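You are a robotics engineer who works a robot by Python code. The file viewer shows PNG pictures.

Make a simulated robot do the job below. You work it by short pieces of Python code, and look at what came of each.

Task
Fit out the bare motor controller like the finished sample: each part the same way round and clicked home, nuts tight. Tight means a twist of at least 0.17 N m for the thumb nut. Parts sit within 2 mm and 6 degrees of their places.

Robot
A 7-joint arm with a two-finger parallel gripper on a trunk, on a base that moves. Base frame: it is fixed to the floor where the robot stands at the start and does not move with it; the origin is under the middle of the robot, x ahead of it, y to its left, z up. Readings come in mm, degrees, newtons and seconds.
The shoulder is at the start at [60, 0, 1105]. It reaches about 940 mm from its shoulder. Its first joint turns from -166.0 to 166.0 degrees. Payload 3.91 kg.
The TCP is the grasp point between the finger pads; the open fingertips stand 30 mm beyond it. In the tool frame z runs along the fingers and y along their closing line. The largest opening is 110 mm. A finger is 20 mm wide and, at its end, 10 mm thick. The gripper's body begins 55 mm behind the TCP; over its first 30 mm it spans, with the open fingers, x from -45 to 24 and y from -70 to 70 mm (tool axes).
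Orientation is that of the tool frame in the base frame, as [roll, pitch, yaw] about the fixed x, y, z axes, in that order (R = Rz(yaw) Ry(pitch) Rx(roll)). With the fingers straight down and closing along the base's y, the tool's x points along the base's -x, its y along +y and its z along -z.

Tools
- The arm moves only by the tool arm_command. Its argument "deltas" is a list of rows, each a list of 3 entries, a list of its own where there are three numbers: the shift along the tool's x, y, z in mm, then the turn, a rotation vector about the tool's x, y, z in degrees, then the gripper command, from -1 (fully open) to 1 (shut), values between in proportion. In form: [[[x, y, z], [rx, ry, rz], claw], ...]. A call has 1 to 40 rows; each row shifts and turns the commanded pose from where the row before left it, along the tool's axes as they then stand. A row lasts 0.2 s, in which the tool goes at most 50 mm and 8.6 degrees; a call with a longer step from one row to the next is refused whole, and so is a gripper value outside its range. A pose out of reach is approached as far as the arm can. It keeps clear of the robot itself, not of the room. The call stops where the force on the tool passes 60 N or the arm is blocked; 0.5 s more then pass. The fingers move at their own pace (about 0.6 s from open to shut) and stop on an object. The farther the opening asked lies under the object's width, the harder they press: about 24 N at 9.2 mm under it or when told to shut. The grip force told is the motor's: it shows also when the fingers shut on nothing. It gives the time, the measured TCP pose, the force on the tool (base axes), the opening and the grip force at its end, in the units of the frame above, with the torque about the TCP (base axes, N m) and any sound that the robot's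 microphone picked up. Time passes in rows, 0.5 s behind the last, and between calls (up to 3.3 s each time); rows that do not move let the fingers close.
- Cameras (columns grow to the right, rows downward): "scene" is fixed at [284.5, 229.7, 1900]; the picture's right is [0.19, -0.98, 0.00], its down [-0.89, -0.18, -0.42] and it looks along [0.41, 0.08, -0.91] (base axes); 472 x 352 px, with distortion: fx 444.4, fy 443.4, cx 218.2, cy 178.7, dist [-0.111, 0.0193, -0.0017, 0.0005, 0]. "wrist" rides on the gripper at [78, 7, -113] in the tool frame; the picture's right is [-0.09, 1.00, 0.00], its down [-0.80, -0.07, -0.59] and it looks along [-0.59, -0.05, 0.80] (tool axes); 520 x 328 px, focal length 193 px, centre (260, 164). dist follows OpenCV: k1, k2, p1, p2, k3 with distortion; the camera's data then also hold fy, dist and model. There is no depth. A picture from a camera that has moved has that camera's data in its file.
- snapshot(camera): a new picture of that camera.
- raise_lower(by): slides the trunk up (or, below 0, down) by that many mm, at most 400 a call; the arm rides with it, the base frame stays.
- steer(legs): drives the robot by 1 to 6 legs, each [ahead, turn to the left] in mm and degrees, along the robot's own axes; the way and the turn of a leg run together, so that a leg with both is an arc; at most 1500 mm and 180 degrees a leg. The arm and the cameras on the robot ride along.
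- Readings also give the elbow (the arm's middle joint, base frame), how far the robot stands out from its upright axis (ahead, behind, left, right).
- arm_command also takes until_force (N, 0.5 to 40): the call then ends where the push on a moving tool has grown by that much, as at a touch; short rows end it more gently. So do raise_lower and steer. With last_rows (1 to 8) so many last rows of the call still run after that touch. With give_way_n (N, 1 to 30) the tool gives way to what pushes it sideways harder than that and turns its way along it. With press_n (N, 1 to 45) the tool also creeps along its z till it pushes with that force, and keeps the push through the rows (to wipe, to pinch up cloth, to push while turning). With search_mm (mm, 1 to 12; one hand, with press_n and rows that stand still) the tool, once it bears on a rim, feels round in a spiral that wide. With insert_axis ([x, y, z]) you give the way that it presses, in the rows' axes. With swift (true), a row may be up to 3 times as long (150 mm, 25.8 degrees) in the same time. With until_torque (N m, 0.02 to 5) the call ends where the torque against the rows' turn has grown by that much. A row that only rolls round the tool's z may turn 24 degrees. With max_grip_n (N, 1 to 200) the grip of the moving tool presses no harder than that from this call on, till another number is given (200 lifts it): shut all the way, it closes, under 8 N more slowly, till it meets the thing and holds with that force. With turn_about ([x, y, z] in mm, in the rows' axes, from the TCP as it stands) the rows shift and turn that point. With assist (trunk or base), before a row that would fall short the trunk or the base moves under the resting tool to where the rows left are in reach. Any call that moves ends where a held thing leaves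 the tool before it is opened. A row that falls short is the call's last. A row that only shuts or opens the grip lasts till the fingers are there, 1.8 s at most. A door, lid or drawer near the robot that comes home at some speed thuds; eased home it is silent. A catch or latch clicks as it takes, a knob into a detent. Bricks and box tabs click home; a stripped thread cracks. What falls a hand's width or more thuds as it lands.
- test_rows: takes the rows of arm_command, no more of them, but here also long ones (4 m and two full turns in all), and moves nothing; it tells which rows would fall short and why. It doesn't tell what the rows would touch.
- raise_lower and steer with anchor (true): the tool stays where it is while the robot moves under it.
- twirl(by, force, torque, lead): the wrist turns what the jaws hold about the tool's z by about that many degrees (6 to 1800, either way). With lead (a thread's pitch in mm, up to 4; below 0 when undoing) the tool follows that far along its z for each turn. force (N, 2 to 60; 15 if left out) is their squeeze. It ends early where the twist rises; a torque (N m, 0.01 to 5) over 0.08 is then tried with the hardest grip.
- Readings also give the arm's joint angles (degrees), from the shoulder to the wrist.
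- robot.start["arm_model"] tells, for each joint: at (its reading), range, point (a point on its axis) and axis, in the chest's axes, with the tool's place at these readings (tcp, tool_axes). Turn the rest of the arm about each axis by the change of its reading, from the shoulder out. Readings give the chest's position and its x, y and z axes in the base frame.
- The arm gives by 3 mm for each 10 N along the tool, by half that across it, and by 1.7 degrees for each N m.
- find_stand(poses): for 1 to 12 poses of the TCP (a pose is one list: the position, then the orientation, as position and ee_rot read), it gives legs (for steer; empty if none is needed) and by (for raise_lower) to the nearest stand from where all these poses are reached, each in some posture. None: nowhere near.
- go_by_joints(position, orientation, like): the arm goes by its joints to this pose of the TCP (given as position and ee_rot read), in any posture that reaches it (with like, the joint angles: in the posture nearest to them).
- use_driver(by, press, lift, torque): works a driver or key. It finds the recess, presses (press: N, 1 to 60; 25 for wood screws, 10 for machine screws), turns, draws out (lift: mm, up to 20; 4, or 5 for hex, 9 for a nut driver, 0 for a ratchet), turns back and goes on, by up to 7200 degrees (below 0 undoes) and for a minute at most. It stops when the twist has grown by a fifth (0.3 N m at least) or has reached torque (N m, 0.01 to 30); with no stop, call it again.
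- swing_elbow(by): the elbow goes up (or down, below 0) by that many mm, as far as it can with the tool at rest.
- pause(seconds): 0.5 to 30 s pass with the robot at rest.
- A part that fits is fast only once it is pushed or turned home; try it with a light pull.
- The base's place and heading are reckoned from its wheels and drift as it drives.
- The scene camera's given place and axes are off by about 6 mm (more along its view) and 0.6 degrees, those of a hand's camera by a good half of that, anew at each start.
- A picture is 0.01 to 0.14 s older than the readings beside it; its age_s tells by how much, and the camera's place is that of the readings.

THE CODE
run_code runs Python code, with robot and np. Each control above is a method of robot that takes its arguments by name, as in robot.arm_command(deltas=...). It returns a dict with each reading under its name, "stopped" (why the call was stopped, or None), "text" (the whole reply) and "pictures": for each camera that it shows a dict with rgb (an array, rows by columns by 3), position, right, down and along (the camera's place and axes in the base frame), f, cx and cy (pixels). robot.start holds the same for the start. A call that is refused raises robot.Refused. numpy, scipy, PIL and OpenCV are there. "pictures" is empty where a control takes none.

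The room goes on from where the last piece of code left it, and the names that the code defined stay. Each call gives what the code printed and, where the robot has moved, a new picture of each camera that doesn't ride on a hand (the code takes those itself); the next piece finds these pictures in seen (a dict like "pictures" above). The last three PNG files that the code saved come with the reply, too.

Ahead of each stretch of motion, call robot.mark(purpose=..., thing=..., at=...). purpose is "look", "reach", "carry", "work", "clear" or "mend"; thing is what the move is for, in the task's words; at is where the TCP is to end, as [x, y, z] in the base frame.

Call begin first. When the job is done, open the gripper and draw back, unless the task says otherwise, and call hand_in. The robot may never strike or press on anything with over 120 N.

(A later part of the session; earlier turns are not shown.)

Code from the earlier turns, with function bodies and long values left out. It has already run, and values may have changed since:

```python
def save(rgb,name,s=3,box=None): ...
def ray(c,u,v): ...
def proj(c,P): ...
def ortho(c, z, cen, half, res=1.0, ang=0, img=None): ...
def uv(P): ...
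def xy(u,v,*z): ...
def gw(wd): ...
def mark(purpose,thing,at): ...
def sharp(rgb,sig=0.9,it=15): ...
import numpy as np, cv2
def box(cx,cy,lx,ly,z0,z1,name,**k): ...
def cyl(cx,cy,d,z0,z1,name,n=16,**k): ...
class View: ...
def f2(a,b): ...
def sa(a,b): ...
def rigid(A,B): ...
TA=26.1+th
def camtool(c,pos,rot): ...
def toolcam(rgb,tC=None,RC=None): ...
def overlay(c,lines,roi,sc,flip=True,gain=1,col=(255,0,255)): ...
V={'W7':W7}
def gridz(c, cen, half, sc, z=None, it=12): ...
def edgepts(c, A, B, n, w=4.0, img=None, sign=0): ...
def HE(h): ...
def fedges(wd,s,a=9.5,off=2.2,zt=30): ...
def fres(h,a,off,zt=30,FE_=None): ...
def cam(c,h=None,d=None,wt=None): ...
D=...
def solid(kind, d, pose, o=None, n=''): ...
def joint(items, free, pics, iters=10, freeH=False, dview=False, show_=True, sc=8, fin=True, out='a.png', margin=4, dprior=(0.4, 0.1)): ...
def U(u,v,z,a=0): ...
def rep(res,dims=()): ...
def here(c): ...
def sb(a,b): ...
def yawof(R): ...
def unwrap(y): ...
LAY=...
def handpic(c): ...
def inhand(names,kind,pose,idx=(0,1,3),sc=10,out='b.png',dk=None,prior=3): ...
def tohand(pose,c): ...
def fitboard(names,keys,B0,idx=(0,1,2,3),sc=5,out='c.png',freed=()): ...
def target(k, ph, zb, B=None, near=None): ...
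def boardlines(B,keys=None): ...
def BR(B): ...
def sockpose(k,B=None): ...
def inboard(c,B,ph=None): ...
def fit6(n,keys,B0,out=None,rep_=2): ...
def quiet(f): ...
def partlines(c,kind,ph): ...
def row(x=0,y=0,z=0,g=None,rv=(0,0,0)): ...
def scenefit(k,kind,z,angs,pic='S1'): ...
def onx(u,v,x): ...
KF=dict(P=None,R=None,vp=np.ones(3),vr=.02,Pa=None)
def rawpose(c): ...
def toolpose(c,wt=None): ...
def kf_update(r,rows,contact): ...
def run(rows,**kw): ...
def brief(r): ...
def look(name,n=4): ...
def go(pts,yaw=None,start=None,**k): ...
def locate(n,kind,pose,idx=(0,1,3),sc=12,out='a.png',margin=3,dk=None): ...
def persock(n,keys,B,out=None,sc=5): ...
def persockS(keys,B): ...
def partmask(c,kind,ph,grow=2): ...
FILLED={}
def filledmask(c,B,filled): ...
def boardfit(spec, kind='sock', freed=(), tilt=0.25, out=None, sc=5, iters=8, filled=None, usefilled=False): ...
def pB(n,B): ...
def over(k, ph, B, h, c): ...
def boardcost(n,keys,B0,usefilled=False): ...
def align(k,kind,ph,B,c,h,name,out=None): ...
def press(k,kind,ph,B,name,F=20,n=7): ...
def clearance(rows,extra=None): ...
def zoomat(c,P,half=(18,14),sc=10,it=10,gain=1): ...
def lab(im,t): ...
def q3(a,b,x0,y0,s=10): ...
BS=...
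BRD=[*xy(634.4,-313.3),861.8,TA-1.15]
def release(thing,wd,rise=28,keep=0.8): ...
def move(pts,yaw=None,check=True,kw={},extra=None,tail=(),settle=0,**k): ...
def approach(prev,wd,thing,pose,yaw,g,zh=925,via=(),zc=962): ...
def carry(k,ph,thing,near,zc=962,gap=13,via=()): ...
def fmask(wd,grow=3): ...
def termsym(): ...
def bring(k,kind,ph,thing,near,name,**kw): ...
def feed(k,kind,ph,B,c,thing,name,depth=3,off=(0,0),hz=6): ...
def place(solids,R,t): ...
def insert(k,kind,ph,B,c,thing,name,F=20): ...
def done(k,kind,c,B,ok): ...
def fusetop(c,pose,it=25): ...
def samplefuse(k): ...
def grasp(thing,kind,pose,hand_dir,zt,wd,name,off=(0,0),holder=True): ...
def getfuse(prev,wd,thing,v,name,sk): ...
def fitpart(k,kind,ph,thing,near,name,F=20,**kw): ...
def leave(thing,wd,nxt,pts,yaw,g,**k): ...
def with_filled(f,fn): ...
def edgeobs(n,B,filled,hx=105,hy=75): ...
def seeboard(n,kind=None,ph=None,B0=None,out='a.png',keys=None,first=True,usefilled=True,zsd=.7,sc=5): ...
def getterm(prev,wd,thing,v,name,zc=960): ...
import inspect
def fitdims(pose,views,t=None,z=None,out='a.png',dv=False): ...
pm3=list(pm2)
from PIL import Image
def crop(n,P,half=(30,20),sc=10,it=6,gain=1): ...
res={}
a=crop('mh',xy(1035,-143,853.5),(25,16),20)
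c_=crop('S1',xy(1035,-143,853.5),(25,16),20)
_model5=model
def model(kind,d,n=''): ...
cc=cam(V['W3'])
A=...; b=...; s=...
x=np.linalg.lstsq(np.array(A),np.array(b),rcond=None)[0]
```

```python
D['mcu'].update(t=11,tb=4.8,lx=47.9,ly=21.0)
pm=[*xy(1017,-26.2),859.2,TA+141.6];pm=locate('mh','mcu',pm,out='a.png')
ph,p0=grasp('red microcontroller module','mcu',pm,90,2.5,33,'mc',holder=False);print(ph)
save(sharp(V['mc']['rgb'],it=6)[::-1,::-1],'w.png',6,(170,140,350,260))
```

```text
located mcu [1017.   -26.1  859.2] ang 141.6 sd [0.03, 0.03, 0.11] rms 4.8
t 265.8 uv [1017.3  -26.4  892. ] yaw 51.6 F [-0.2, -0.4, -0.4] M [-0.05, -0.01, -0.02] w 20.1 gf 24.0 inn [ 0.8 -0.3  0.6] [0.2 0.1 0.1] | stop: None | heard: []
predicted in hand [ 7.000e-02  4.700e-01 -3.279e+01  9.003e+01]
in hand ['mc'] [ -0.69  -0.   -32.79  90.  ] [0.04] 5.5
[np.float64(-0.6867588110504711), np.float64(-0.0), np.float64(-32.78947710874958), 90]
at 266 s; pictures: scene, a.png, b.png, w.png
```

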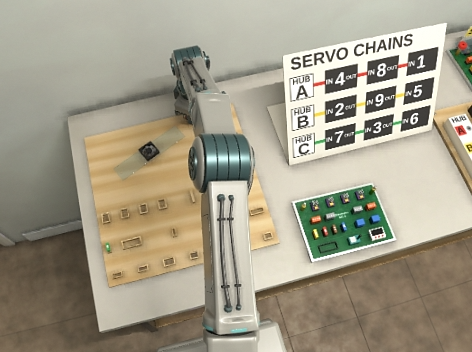

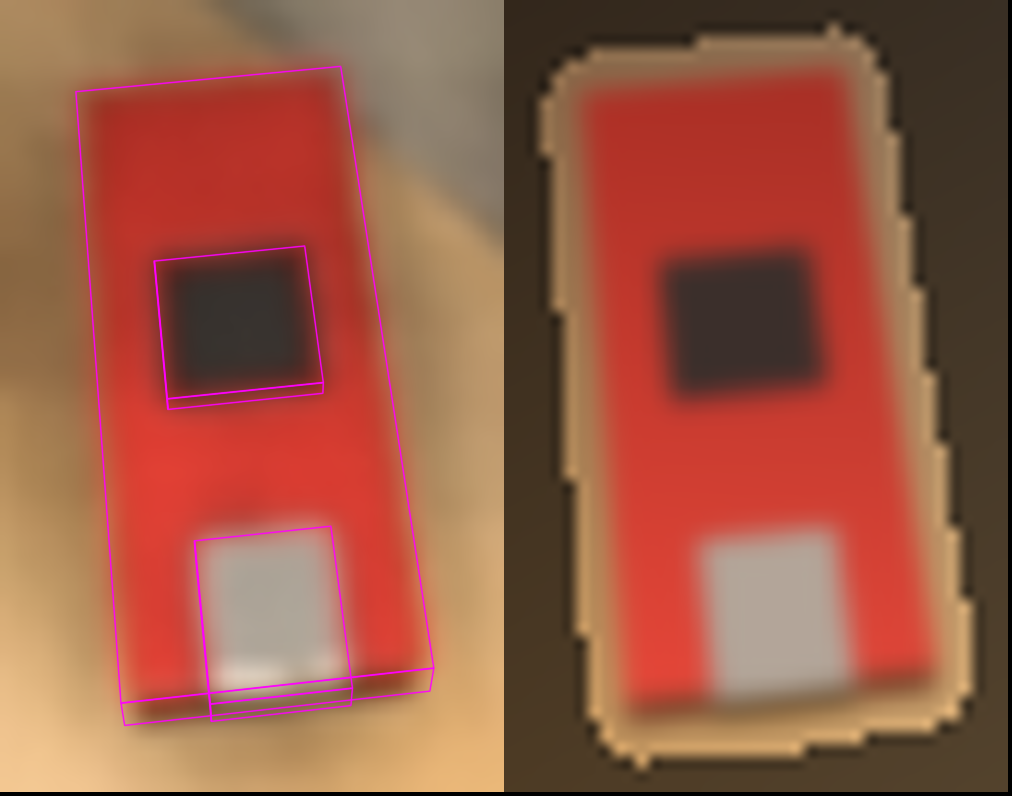

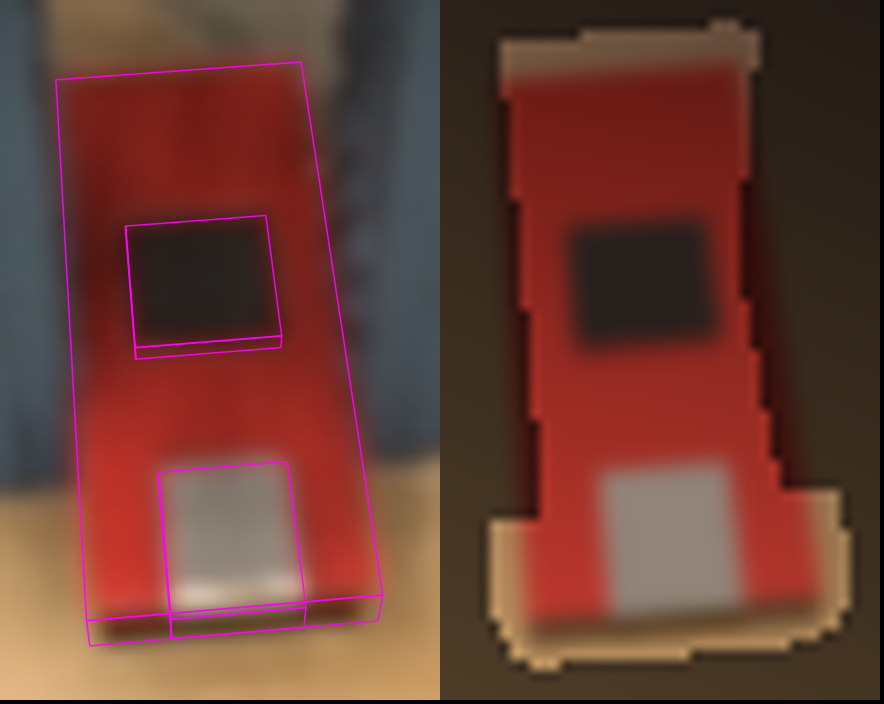

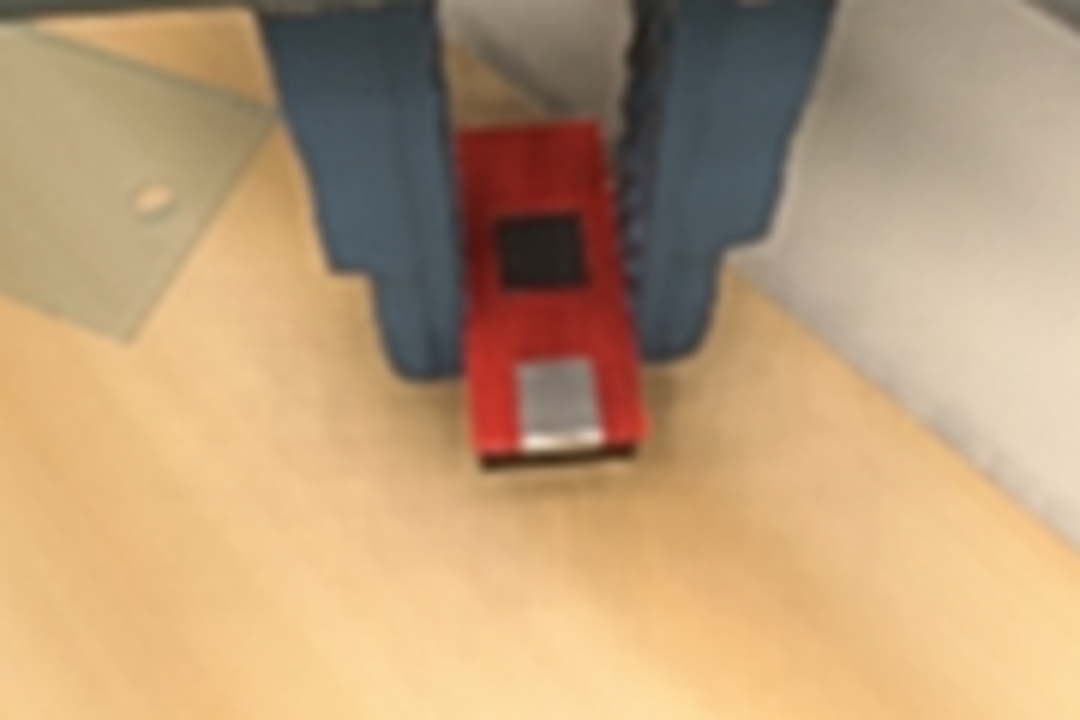

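```python
c,B,q=bring('mcu','mcu',ph,'red microcontroller module',-90,'mb',zc=962,via=[xy(790,-95,966)])
print(over('mcu',ph,B,13,c))
```

```text
t 271.2 uv [ 581.9 -250.7  911.9] yaw -90.9 F [0.0, -0.3, -0.3] M [0.0, 0.02, -0.01] w 20.1 gf 24.2 inn [ 0.1 -0.1 -2. ] [-0.2  0.1 -0.1] | stop: None | heard: []
mb board [ 634.69 -312.06  862.39] ang -1.2 tilt [-0.24  0.12]
   edges 23 rms 0.36 ['d1', 'd2', 't1', 't2', 'f1', 'f2', 'f3', 'radio'] (array([-61.05, -54.05,  16.41]), 'yaw', np.float64(-89.66), 'lean', array([0.05, 0.37]))
in hand ['mb'] [ -0.16  -0.   -32.79  90.  ] [0.07] 7.0
(array([ 0.99177767, -0.00889124, -2.58847154]), np.float64(-0.3404630617761768))
at 271 s; pictures: scene, w.png, a.png, b.png
```

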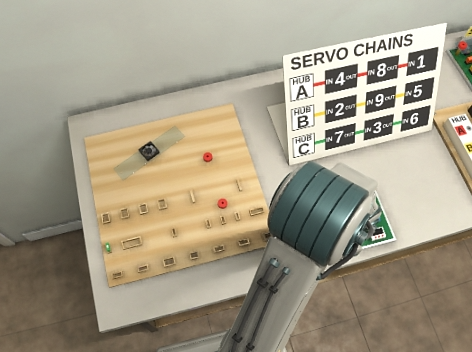

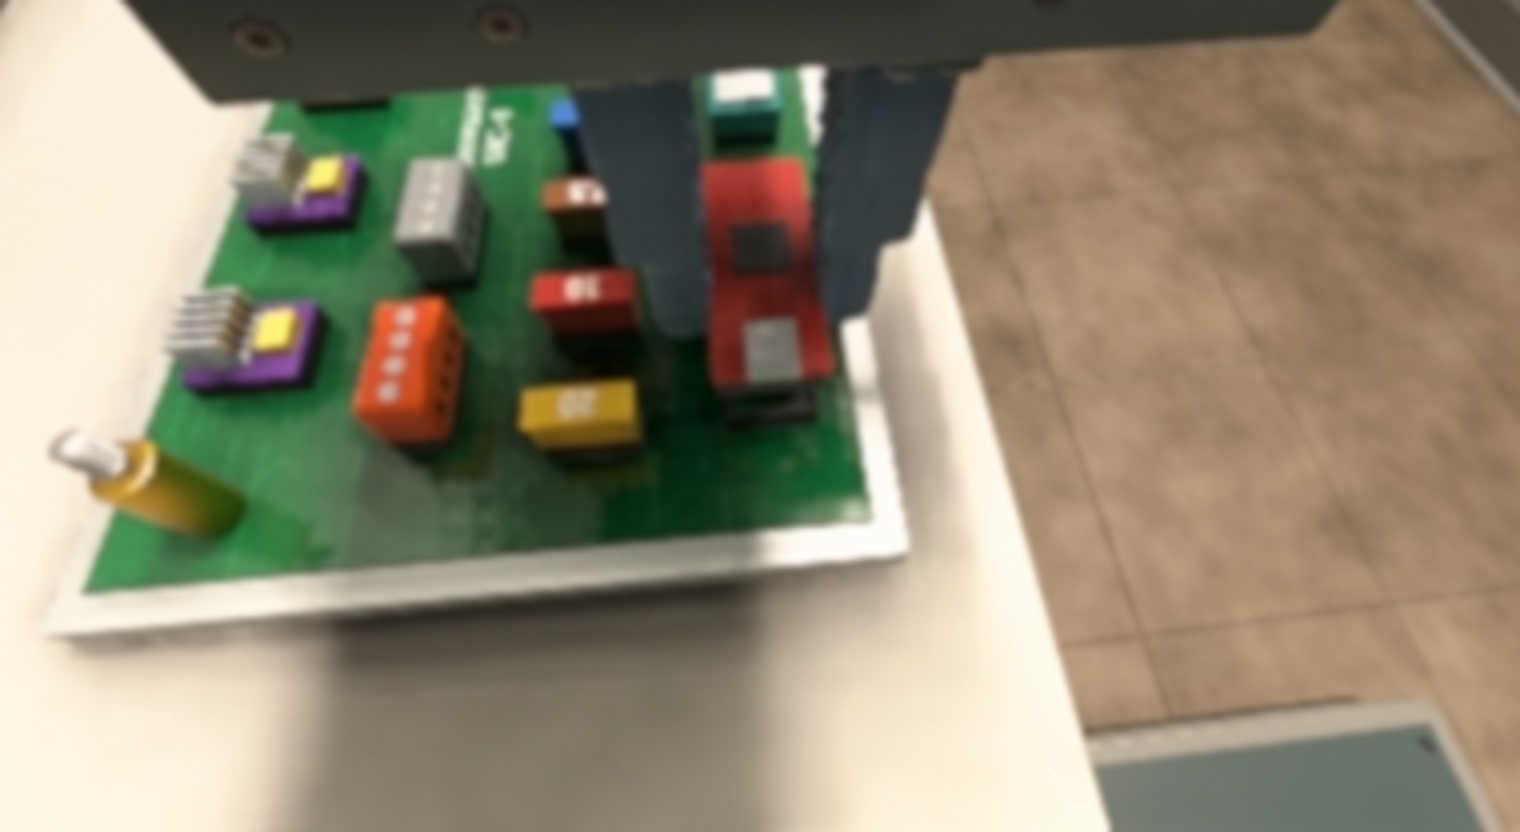

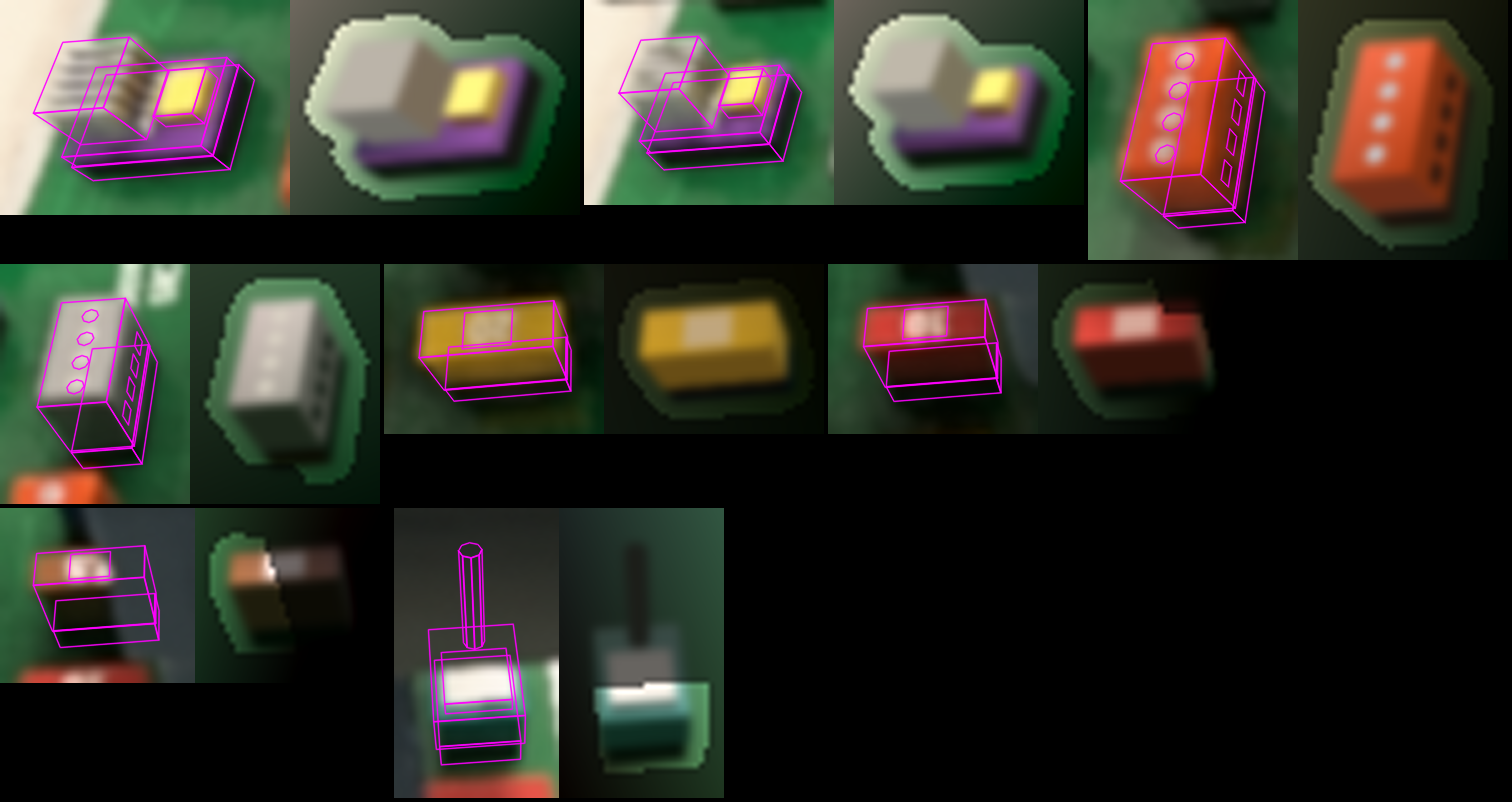

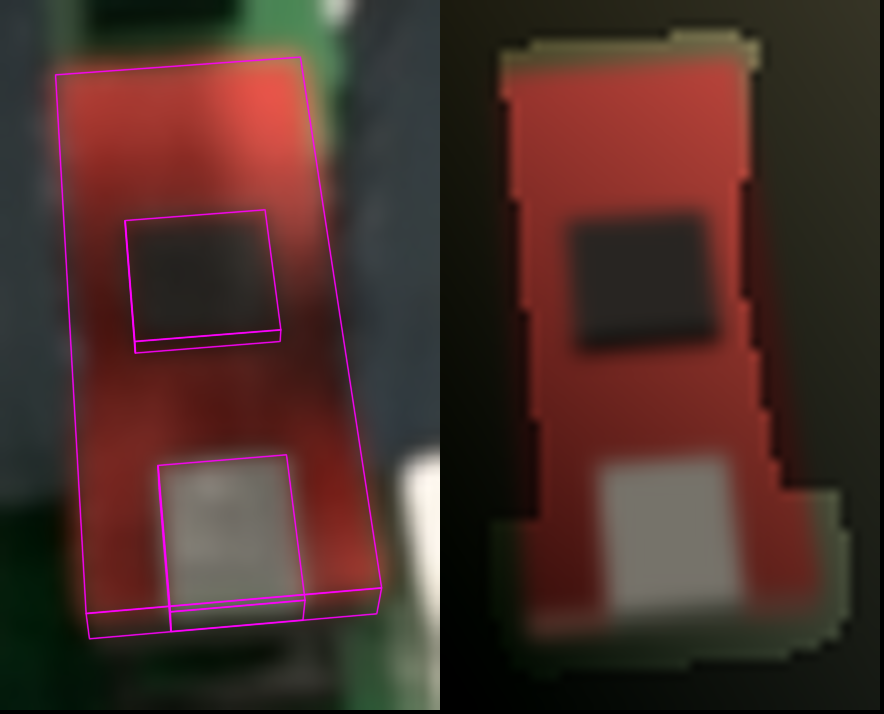

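```python
ph[0]=-.4
c,B,ok=insert('mcu','mcu',ph,B,c,'red microcontroller module','m',20)
```

```text
shift [ 1.27 -0.03  6.71] -0.34
t 272.3 uv [ 581.8 -249.8  906.1] yaw -91.3 F [-0.6, 0.5, 2.3] M [0.01, 0.04, -0.01] w 20.1 gf 24.4 inn [ 0.1 -0.9  1.9] [ 0.1 -0.1  0.2] | stop: None | heard: []
mm board [ 634.72 -312.23  861.61] ang -1.17 tilt [-0.27  0.07]
   edges 23 rms 0.43 ['d1', 'd2', 't1', 't2', 'f1', 'f2', 'f3'] (array([-61.76, -54.2 ,  11.39]), 'yaw', np.float64(-90.1), 'lean', array([0.05, 0.35]))
off [ 0.24 -0.2 ]
t 273.9 uv [ 581.6 -249.8  901.9] yaw -91.3 F [-0.7, 0.5, 18.7] M [0.04, 0.11, 0.03] w 20.1 gf 23.6 inn [ -0.1  -0.3 -12.1] [-0.1 -0.   0.1] | stop: None | heard: ['heard: snap']
mn board [ 634.58 -312.33  863.24] ang -1.19 tilt [-0.26  0.08]
   edges 23 rms 0.39 ['d1', 'd2', 't1', 't2', 'f1', 'f2', 'f3'] (array([-61.79, -54.17,   5.53]), 'yaw', np.float64(-90.18), 'lean', array([0.11, 0.41]))
SNAP
at 274 s; pictures: scene, w.png
```

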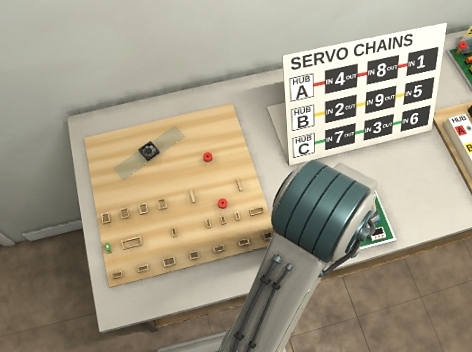

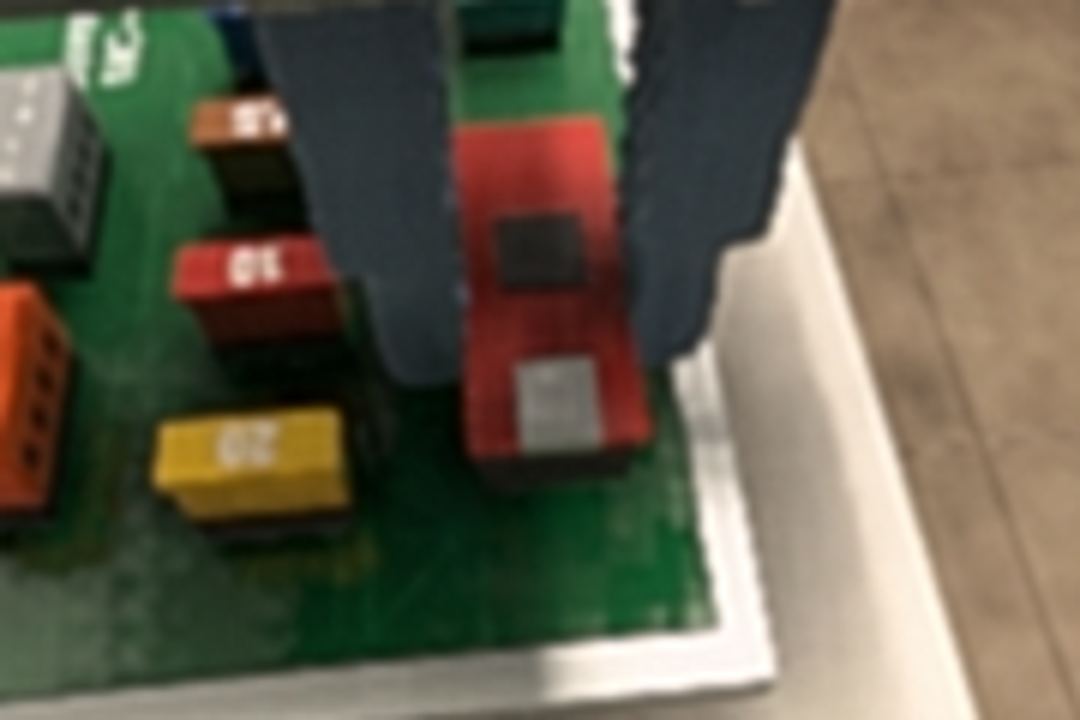

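```python
cen=xy(948,112,856)
ims=[]
for n in ['mh','d1h','d3h','d4h','W7','S1']:
    cc=V[n] if n=='S1' else cam(V[n])
    im=ortho(cc,856.5,cen,(125,35),res=.2,ang=TA+27)
    ims.append(np.array(im));print(n,np.array(im).shape,uv(cc['position']))
Image.fromarray(np.vstack(ims).astype('uint8') if ims[0].shape[1]>ims[0].shape[0] else np.hstack(ims).astype('uint8')).save('a.png')
```

```text
mh (350, 1250, 3) [ 966.6  -79.9 1025.7]
d1h (350, 1250, 3) [ 796.9  -13.1 1045.1]
d3h (350, 1250, 3) [ 973.6  319.9 1042.2]
d4h (350, 1250, 3) [ 954.4  -79.9 1037.9]
W7 (350, 1250, 3) [ 693.2   89.3 1169.4]
S1 (350, 1250, 3) [ 366.1   79.2 1900. ]
at 274 s; pictures: none, as the robot has not moved
```

```python
Image.fromarray(np.vstack(ims[:3])).save('a.png');Image.fromarray(np.vstack(ims[3:])).save('b.png')
```

```text
at 274 s; pictures: a.png, b.png
```

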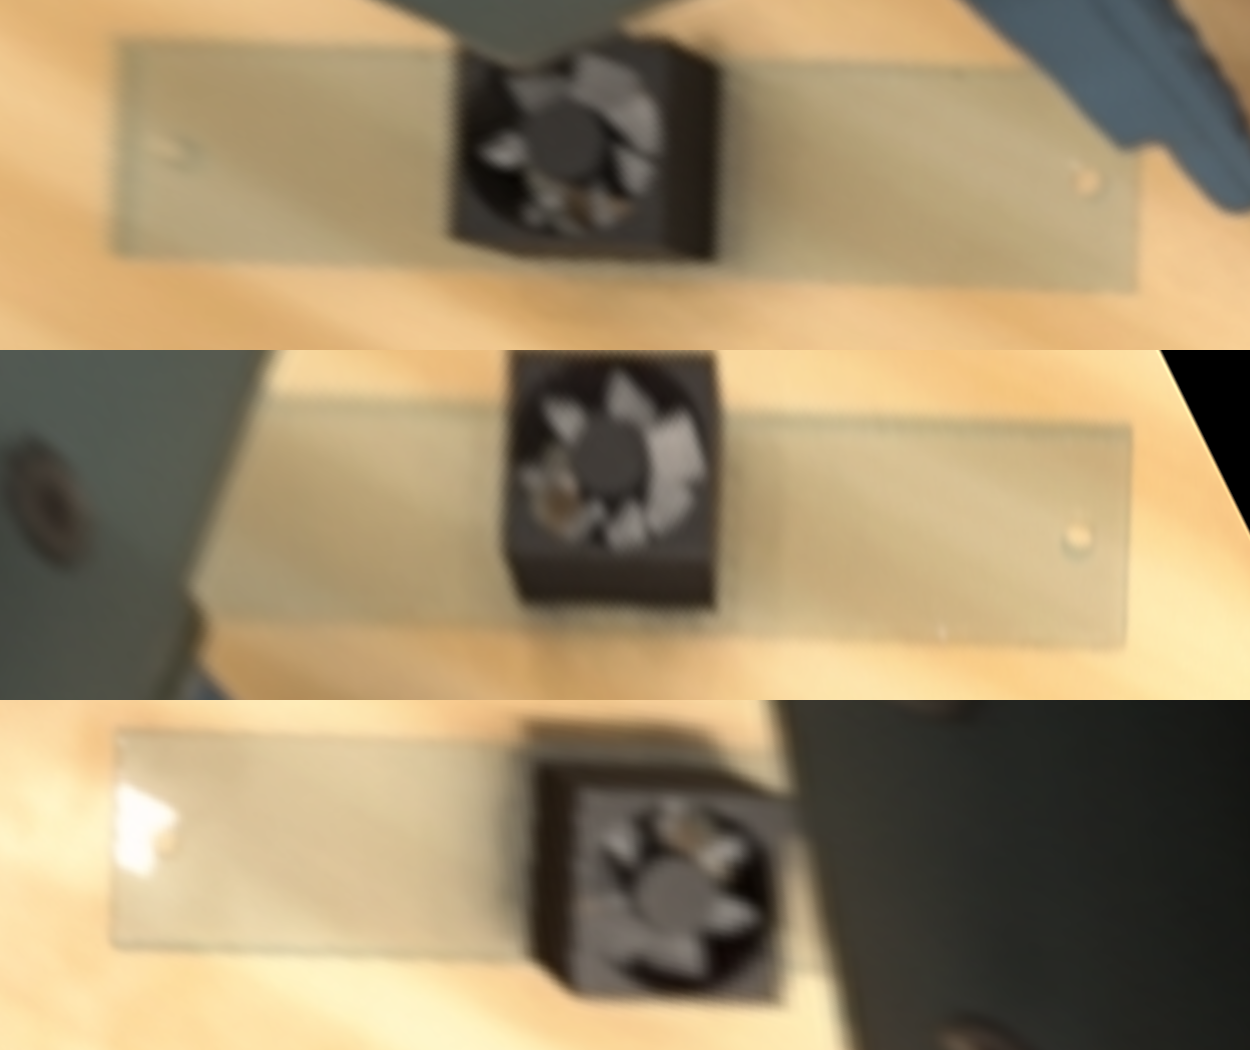

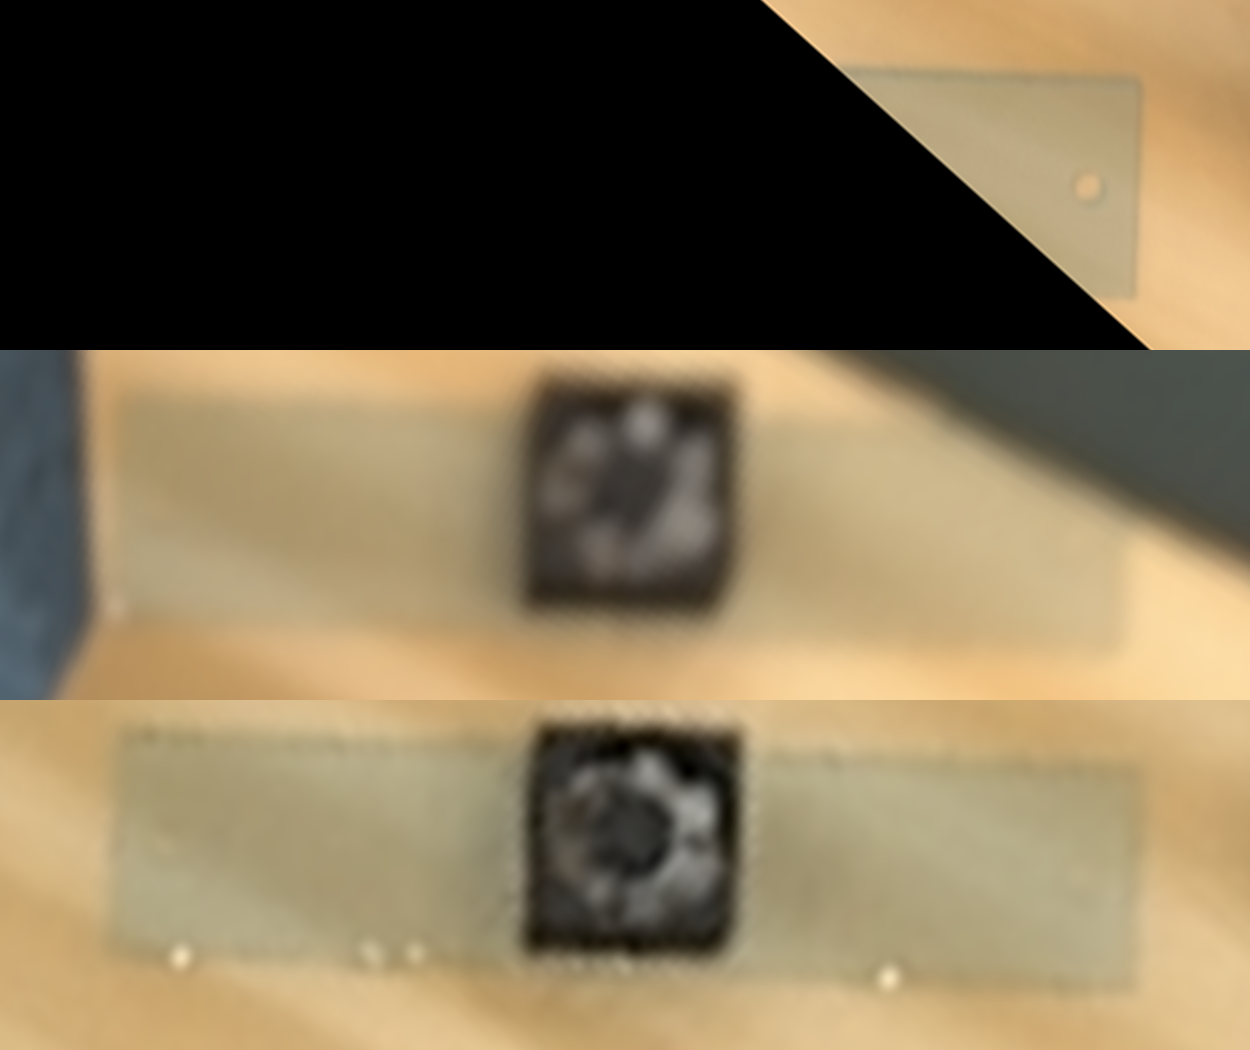

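```python
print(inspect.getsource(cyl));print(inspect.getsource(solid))
def boardcam(n,B):
    cc=cam(V[n]);Rb=BR(B);o=dict(cc);o['position']=Rb.T@(cc['position']-np.array(B[:3]))
    for k in('right','down','along'): o[k]=Rb.T@cc[k]
    o['w']=V[n]['w'];return o
BV={}
F0=dict(FILLED)
for n,miss,kind,ph_ in [('mb',['mcu'],'mcu',[-.4,0,-32.8,90]),('mn',['mcu'],'mcu',[-.4,0,-32.8,90]),('t1b',['mcu','disp','t1'],'term',[0,0,-34.75,90]),('t1n',['mcu','disp','t1'],'term',[0,0,-34.75,90]),('t2b',['mcu','disp','t1','t2'],'term',[0,0,-34.6,90])]:
    for k in miss: FILLED.pop(k)
    try: BV[n]=boardcam(n,seeboard(n,kind,ph_,out=None))
    finally: FILLED.update(F0)
ims=[]
for n,cc in BV.items():
    q=proj(cc,[[-92,54,25]])[0];x0,y0=int(q[0])-32,int(q[1])-25
    ims.append(np.array(Image.fromarray(sharp(V[n]['rgb'],it=6).astype('uint8')).crop((x0,y0,x0+64,y0+50)).resize((512,400),Image.BICUBIC))[::-1,::-1])
q=proj(cam(V['dih']),[np.array(BRD[:3])+BR(BRD)@[-92,54,25]])[0];x0,y0=int(q[0])-32,int(q[1])-25
ims.append(np.array(Image.fromarray(sharp(V['dih']['rgb'],it=6).astype('uint8')).crop((x0,y0,x0+64,y0+50)).resize((512,400),Image.BICUBIC))[::-1,::-1])
Image.fromarray(np.vstack([np.hstack(ims[:3]),np.hstack(ims[3:])])).save('a.png')
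```

```text
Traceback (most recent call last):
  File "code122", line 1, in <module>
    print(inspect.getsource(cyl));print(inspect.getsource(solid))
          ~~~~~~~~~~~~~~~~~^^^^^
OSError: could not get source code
at 274 s; pictures: none, as the robot has not moved
```

```python
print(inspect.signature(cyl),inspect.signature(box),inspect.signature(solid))
def boardcam(n,B):
    cc=cam(V[n]);Rb=BR(B);o=dict(cc);o['position']=Rb.T@(cc['position']-np.array(B[:3]))
    for k in('right','down','along'): o[k]=Rb.T@cc[k]
    o['w']=V[n]['w'];return o
BV={}
F0=dict(FILLED)
for n,miss,kind,ph_ in [('mb',['mcu'],'mcu',[-.4,0,-32.8,90]),('mn',['mcu'],'mcu',[-.4,0,-32.8,90]),('t1b',['mcu','disp','t1'],'term',[0,0,-34.75,90]),('t1n',['mcu','disp','t1'],'term',[0,0,-34.75,90]),('t2b',['mcu','disp','t1','t2'],'term',[0,0,-34.6,90])]:
    for k in miss: FILLED.pop(k)
    try: BV[n]=boardcam(n,seeboard(n,kind,ph_,out=None))
    finally: FILLED.update(F0)
ims=[]
for n,cc in BV.items():
    q=proj(cc,[[-92,54,25]])[0];x0,y0=int(q[0])-32,int(q[1])-25
    ims.append(np.array(Image.fromarray(sharp(V[n]['rgb'],it=6).astype('uint8')).crop((x0,y0,x0+64,y0+50)).resize((512,400),Image.BICUBIC))[::-1,::-1])
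q=proj(cam(V['dih']),[np.array(BRD[:3])+BR(BRD)@[-92,54,25]])[0];x0,y0=int(q[0])-32,int(q[1])-25
ims.append(np.array(Image.fromarray(sharp(V['dih']['rgb'],it=6).astype('uint8')).crop((x0,y0,x0+64,y0+50)).resize((512,400),Image.BICUBIC))[::-1,::-1])
Image.fromarray(np.vstack([np.hstack(ims[:3]),np.hstack(ims[3:])])).save('a.png')
```

```text
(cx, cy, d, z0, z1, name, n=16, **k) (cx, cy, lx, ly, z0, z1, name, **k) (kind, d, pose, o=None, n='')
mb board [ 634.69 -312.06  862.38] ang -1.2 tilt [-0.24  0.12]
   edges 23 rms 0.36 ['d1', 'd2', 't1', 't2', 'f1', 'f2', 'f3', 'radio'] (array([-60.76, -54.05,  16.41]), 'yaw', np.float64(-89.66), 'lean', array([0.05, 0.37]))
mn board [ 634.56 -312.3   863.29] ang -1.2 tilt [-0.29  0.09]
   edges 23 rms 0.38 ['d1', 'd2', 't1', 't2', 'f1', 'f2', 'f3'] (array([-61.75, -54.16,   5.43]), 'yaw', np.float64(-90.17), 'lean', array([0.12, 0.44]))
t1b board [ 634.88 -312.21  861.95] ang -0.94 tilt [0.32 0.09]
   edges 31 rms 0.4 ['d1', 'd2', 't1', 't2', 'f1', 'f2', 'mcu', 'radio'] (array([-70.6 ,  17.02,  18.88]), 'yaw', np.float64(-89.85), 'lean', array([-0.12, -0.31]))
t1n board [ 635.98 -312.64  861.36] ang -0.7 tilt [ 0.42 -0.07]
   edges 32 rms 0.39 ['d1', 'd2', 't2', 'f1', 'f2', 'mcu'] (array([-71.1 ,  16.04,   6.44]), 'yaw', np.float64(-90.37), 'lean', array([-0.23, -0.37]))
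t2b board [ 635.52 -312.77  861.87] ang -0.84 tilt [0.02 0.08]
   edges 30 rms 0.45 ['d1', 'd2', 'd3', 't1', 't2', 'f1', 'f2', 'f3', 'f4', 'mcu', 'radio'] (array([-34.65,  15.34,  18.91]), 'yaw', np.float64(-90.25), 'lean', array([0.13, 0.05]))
at 274 s; pictures: a.png
```

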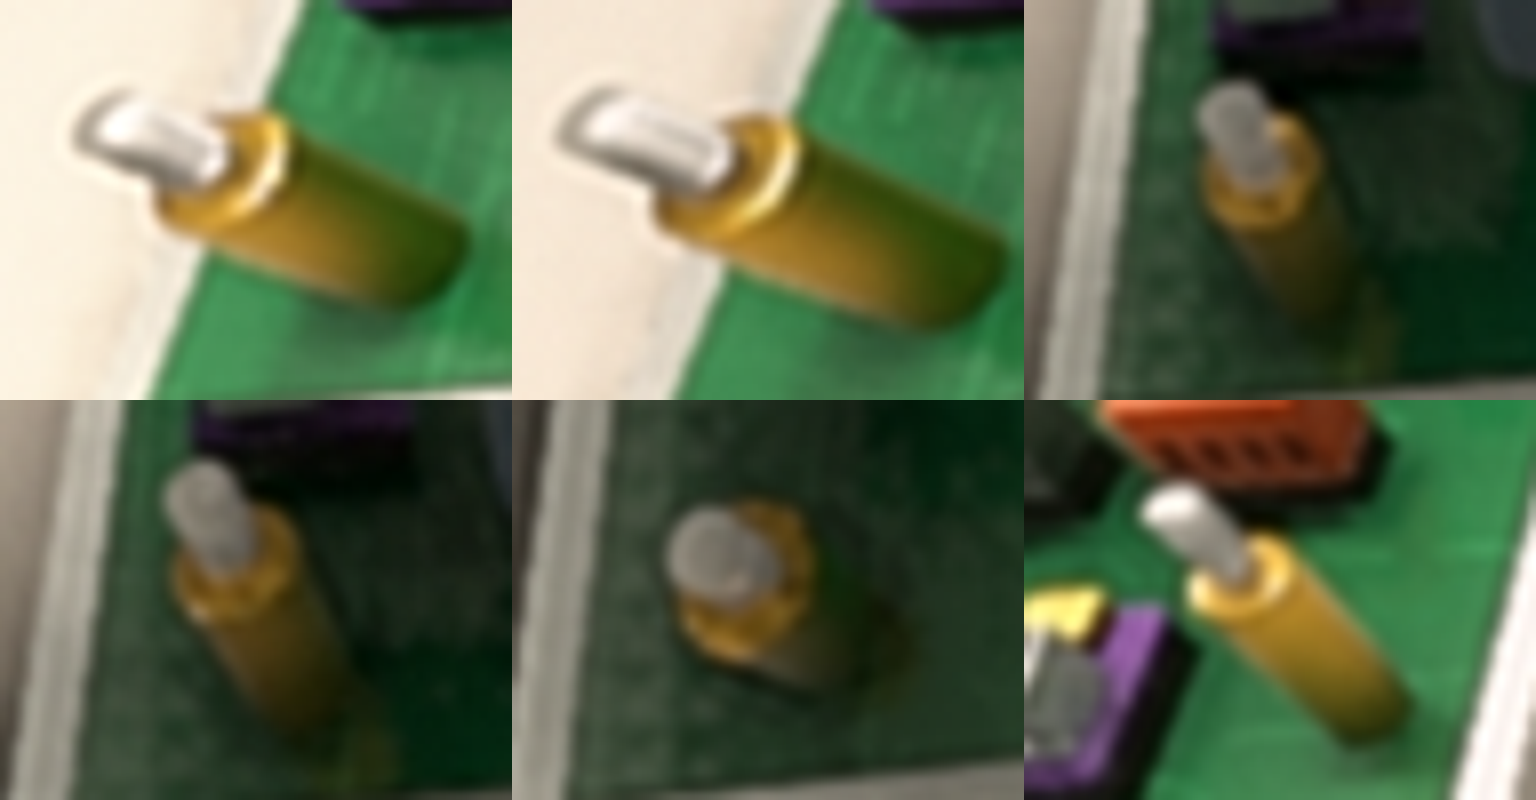

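```python
_model6=model
def model(kind,d,n=''):
    if kind=='stud': return [cyl(0,0,d['dp'],0,d['hp'],n+'p',n=12),cyl(0,0,d['dn'],d['hp'],d['ht'],n+'n',n=12)]
    return _model6(kind,d,n)
D['stud']=dict(dp=9,hp=31,dn=5,ht=44)
ps=[-92,54,0,90]
for it in range(3):
    r_=joint(dict(p=('stud','stud',ps,list(BV))),[('p',0,3),('p',1,3)]+[('stud',k,4) for k in('dp','hp','dn','ht')],BV,sc=7,margin=3,show_=it==2,out='a.png')
    ps=r_['poses']['p'];D['stud']=r_['dims']['stud'];print(np.round(ps,2),{k:round(float(v),2) for k,v in D['stud'].items()},r_['rms'])
```

```text
[-90.69  55.21   0.    90.  ] {'dp': 9.74, 'hp': 26.1, 'dn': 4.13, 'ht': 40.9} 7.051769739505013
[-90.67  55.23   0.    90.  ] {'dp': 9.74, 'hp': 25.95, 'dn': 4.15, 'ht': 40.81} 6.960156394883571
[-90.66  55.26   0.    90.  ] {'dp': 9.73, 'hp': 25.86, 'dn': 4.15, 'ht': 40.75} 6.959997723919886
at 274 s; pictures: a.png
```

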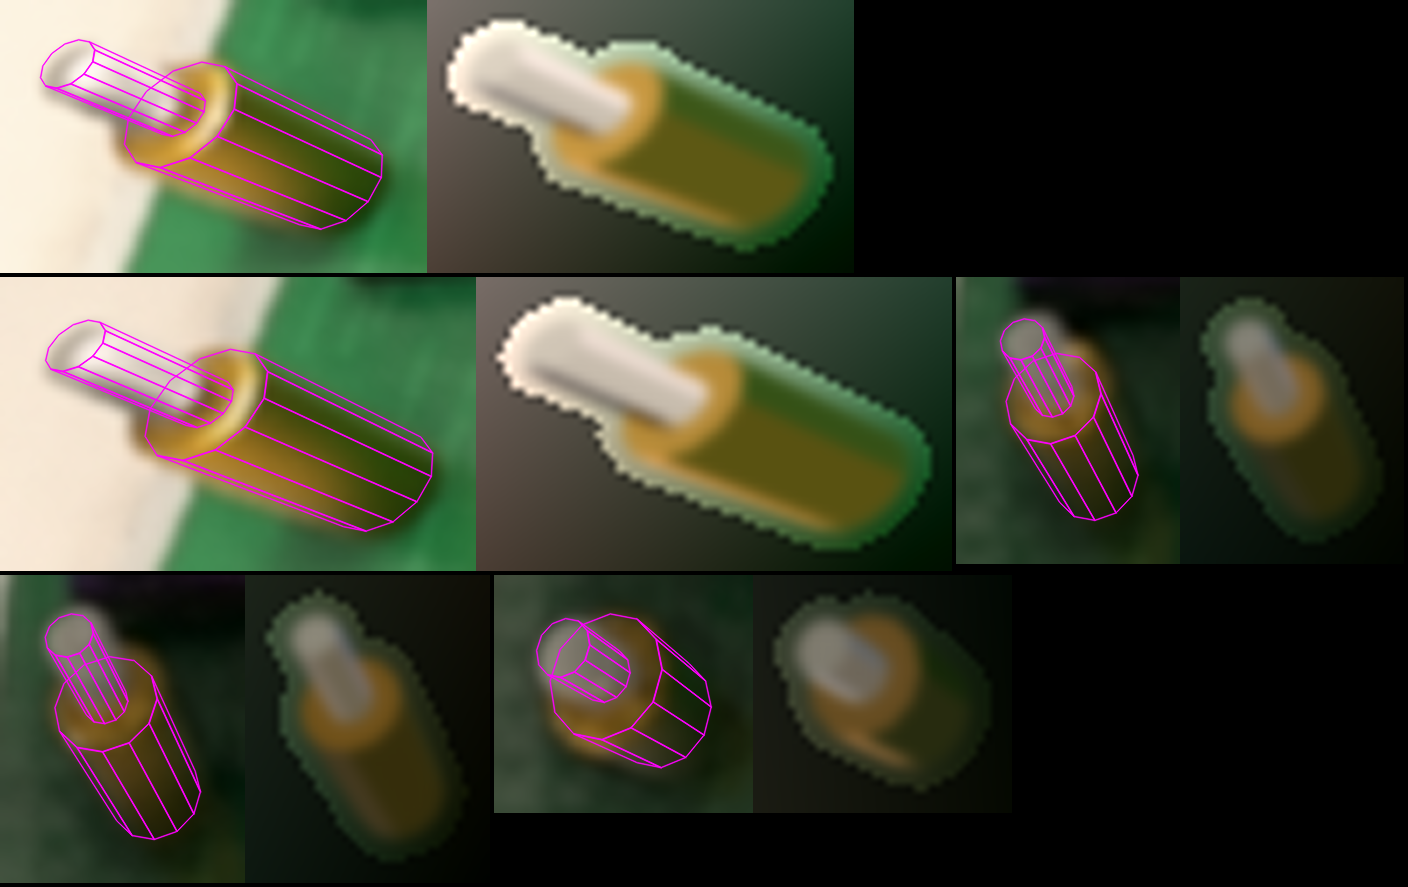

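```python
BV['dih']=boardcam('dih',[*BRD,0,0] if len(BRD)==4 else BRD)
picks={'mb':((105,122),(220,172)),'mn':((78,118),(215,175)),'t1b':((208,113),(239,168)),'t1n':((202,97),(237,165)),'t2b':((196,153),(236,180)),'dih':((148,107),(216,178))}
def trir(rays):
    A=np.zeros((3,3));b=np.zeros(3)
    for o,d in rays:
        d=d/np.linalg.norm(d);M=np.eye(3)-np.outer(d,d);A+=M;b+=M@o
    P=np.linalg.solve(A,b);return P,[round(float(np.linalg.norm(np.cross(P-o,d/np.linalg.norm(d)))),2) for o,d in rays]
for j in (0,1):
    rays=[]
    for n,pk in picks.items():
        cc=BV[n];q=proj(cc,[[-92,54,25]])[0];x0,y0=int(q[0])-32,int(q[1])-25
        rays.append(ray(cc,x0+(512-pk[j][0])/8-.5,y0+(400-pk[j][1])/8-.5))
    print(np.round(trir(rays)[0],2),trir(rays)[1],np.round(trir(rays[:5])[0],2))
from PIL import ImageDraw
def circ(cen,d,n=32): a=np.linspace(0,2*np.pi,n+1);return np.array(cen)+np.stack([np.cos(a),np.sin(a),0*a],1)*d/2
def drawon(cc,rgb,cen,curves,half=(32,25),sc=8,it=6,gain=1,col=(255,0,255)):
    q=proj(cc,[cen])[0];x0,y0=int(q[0])-half[0],int(q[1])-half[1]
    im=Image.fromarray(np.clip(np.array(sharp(rgb,it=it) if it else rgb,float)*gain,0,255).astype('uint8')).crop((x0,y0,x0+2*half[0],y0+2*half[1])).resize((2*half[0]*sc,2*half[1]*sc),Image.BICUBIC)
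    d=ImageDraw.Draw(im)
    for C in curves:
        p=(proj(cc,C)-[x0,y0]+.5)*sc;d.line([tuple(a) for a in p],fill=col,width=1)
    return np.array(im)[::-1,::-1]
def studc(X,Y=54,hp=30,ht=43,dp=10,dn=5): return [circ([X,Y,0],dp),circ([X,Y,hp],dp),circ([X,Y,hp],dn),circ([X,Y,ht],dn)]
ims=[drawon(BV[n],V[n]['rgb'],[-92,54,25],studc(-92)) for n in picks]
Image.fromarray(np.vstack([np.hstack(ims[:3]),np.hstack(ims[3:])])).save('a.png')
```

```text
[-91.45  54.19  41.53] [0.25, 0.14, 0.22, 0.03, 0.31, 0.57] [-91.65  54.01  41.76]
[-91.37  54.17  28.7 ] [0.39, 0.21, 0.43, 0.16, 0.39, 0.65] [-91.48  54.12  28.66]
at 274 s; pictures: a.png
```

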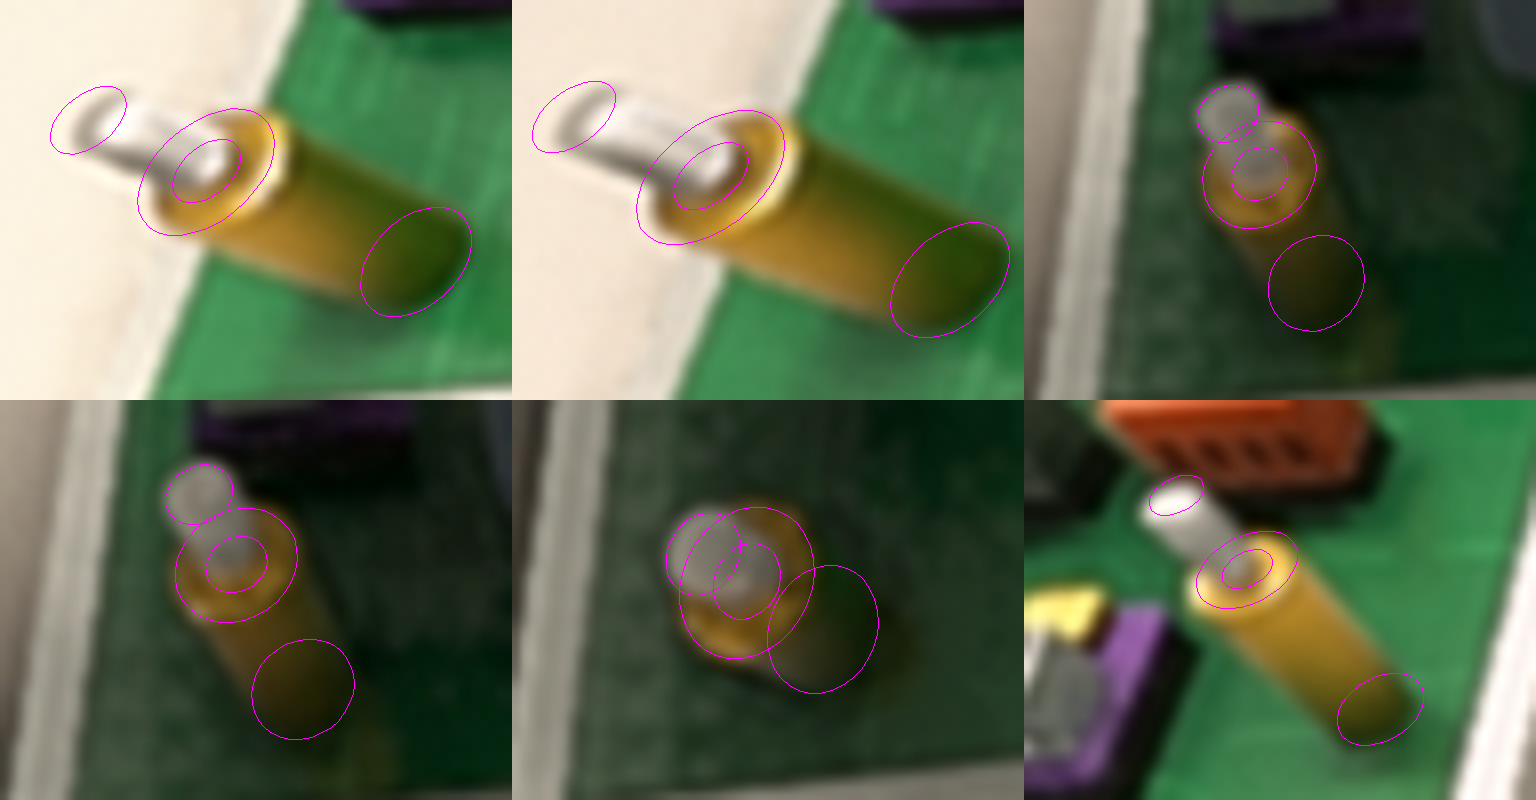

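```python
pf=[*xy(948,111.5),857,TA+25]
T=np.array([pf[0],pf[1],915])
r=run(release('red microcontroller module',26));brief(r)
mark('reach','fan plate',T-[0,0,25]);p_=KF['P']
r=move([np.r_[p_[:2],962],np.r_[T[:2],958],T],pf[3],g=gw(60),blend=[24,32],rspan=(.08,.92),gspan=(.25,1),settle=2)
c=look('ph',8);save(c['rgb'][::-1,::-1],'w.png',3,(0,100,520,328))
im=ortho(cam(c),857,pf[:3],(125,35),res=.2,ang=pf[3]);Image.fromarray(np.array(im)).save('a.png')
```

```text
t 274.8 uv [ 581.6 -249.9  902.2] yaw -91.3 F [-0.2, 0.5, -0.1] M [-0.01, 0.0, 0.01] w 25.7 gf 0.0 inn [-0.3 -0.1  0.2] [ 0.  -0.   0.1] | stop: None | heard: []
t 279.1 uv [947.6 112.9 914.8] yaw 25.0 F [-0.8, 1.1, -0.1] M [0.0, -0.04, 0.01] w 60.0 gf 0.0 inn [-1.2  1.4 -0.2] [-0.1  0.1  0. ] | stop: None | heard: []
at 279 s; pictures: scene, w.png, a.png
```

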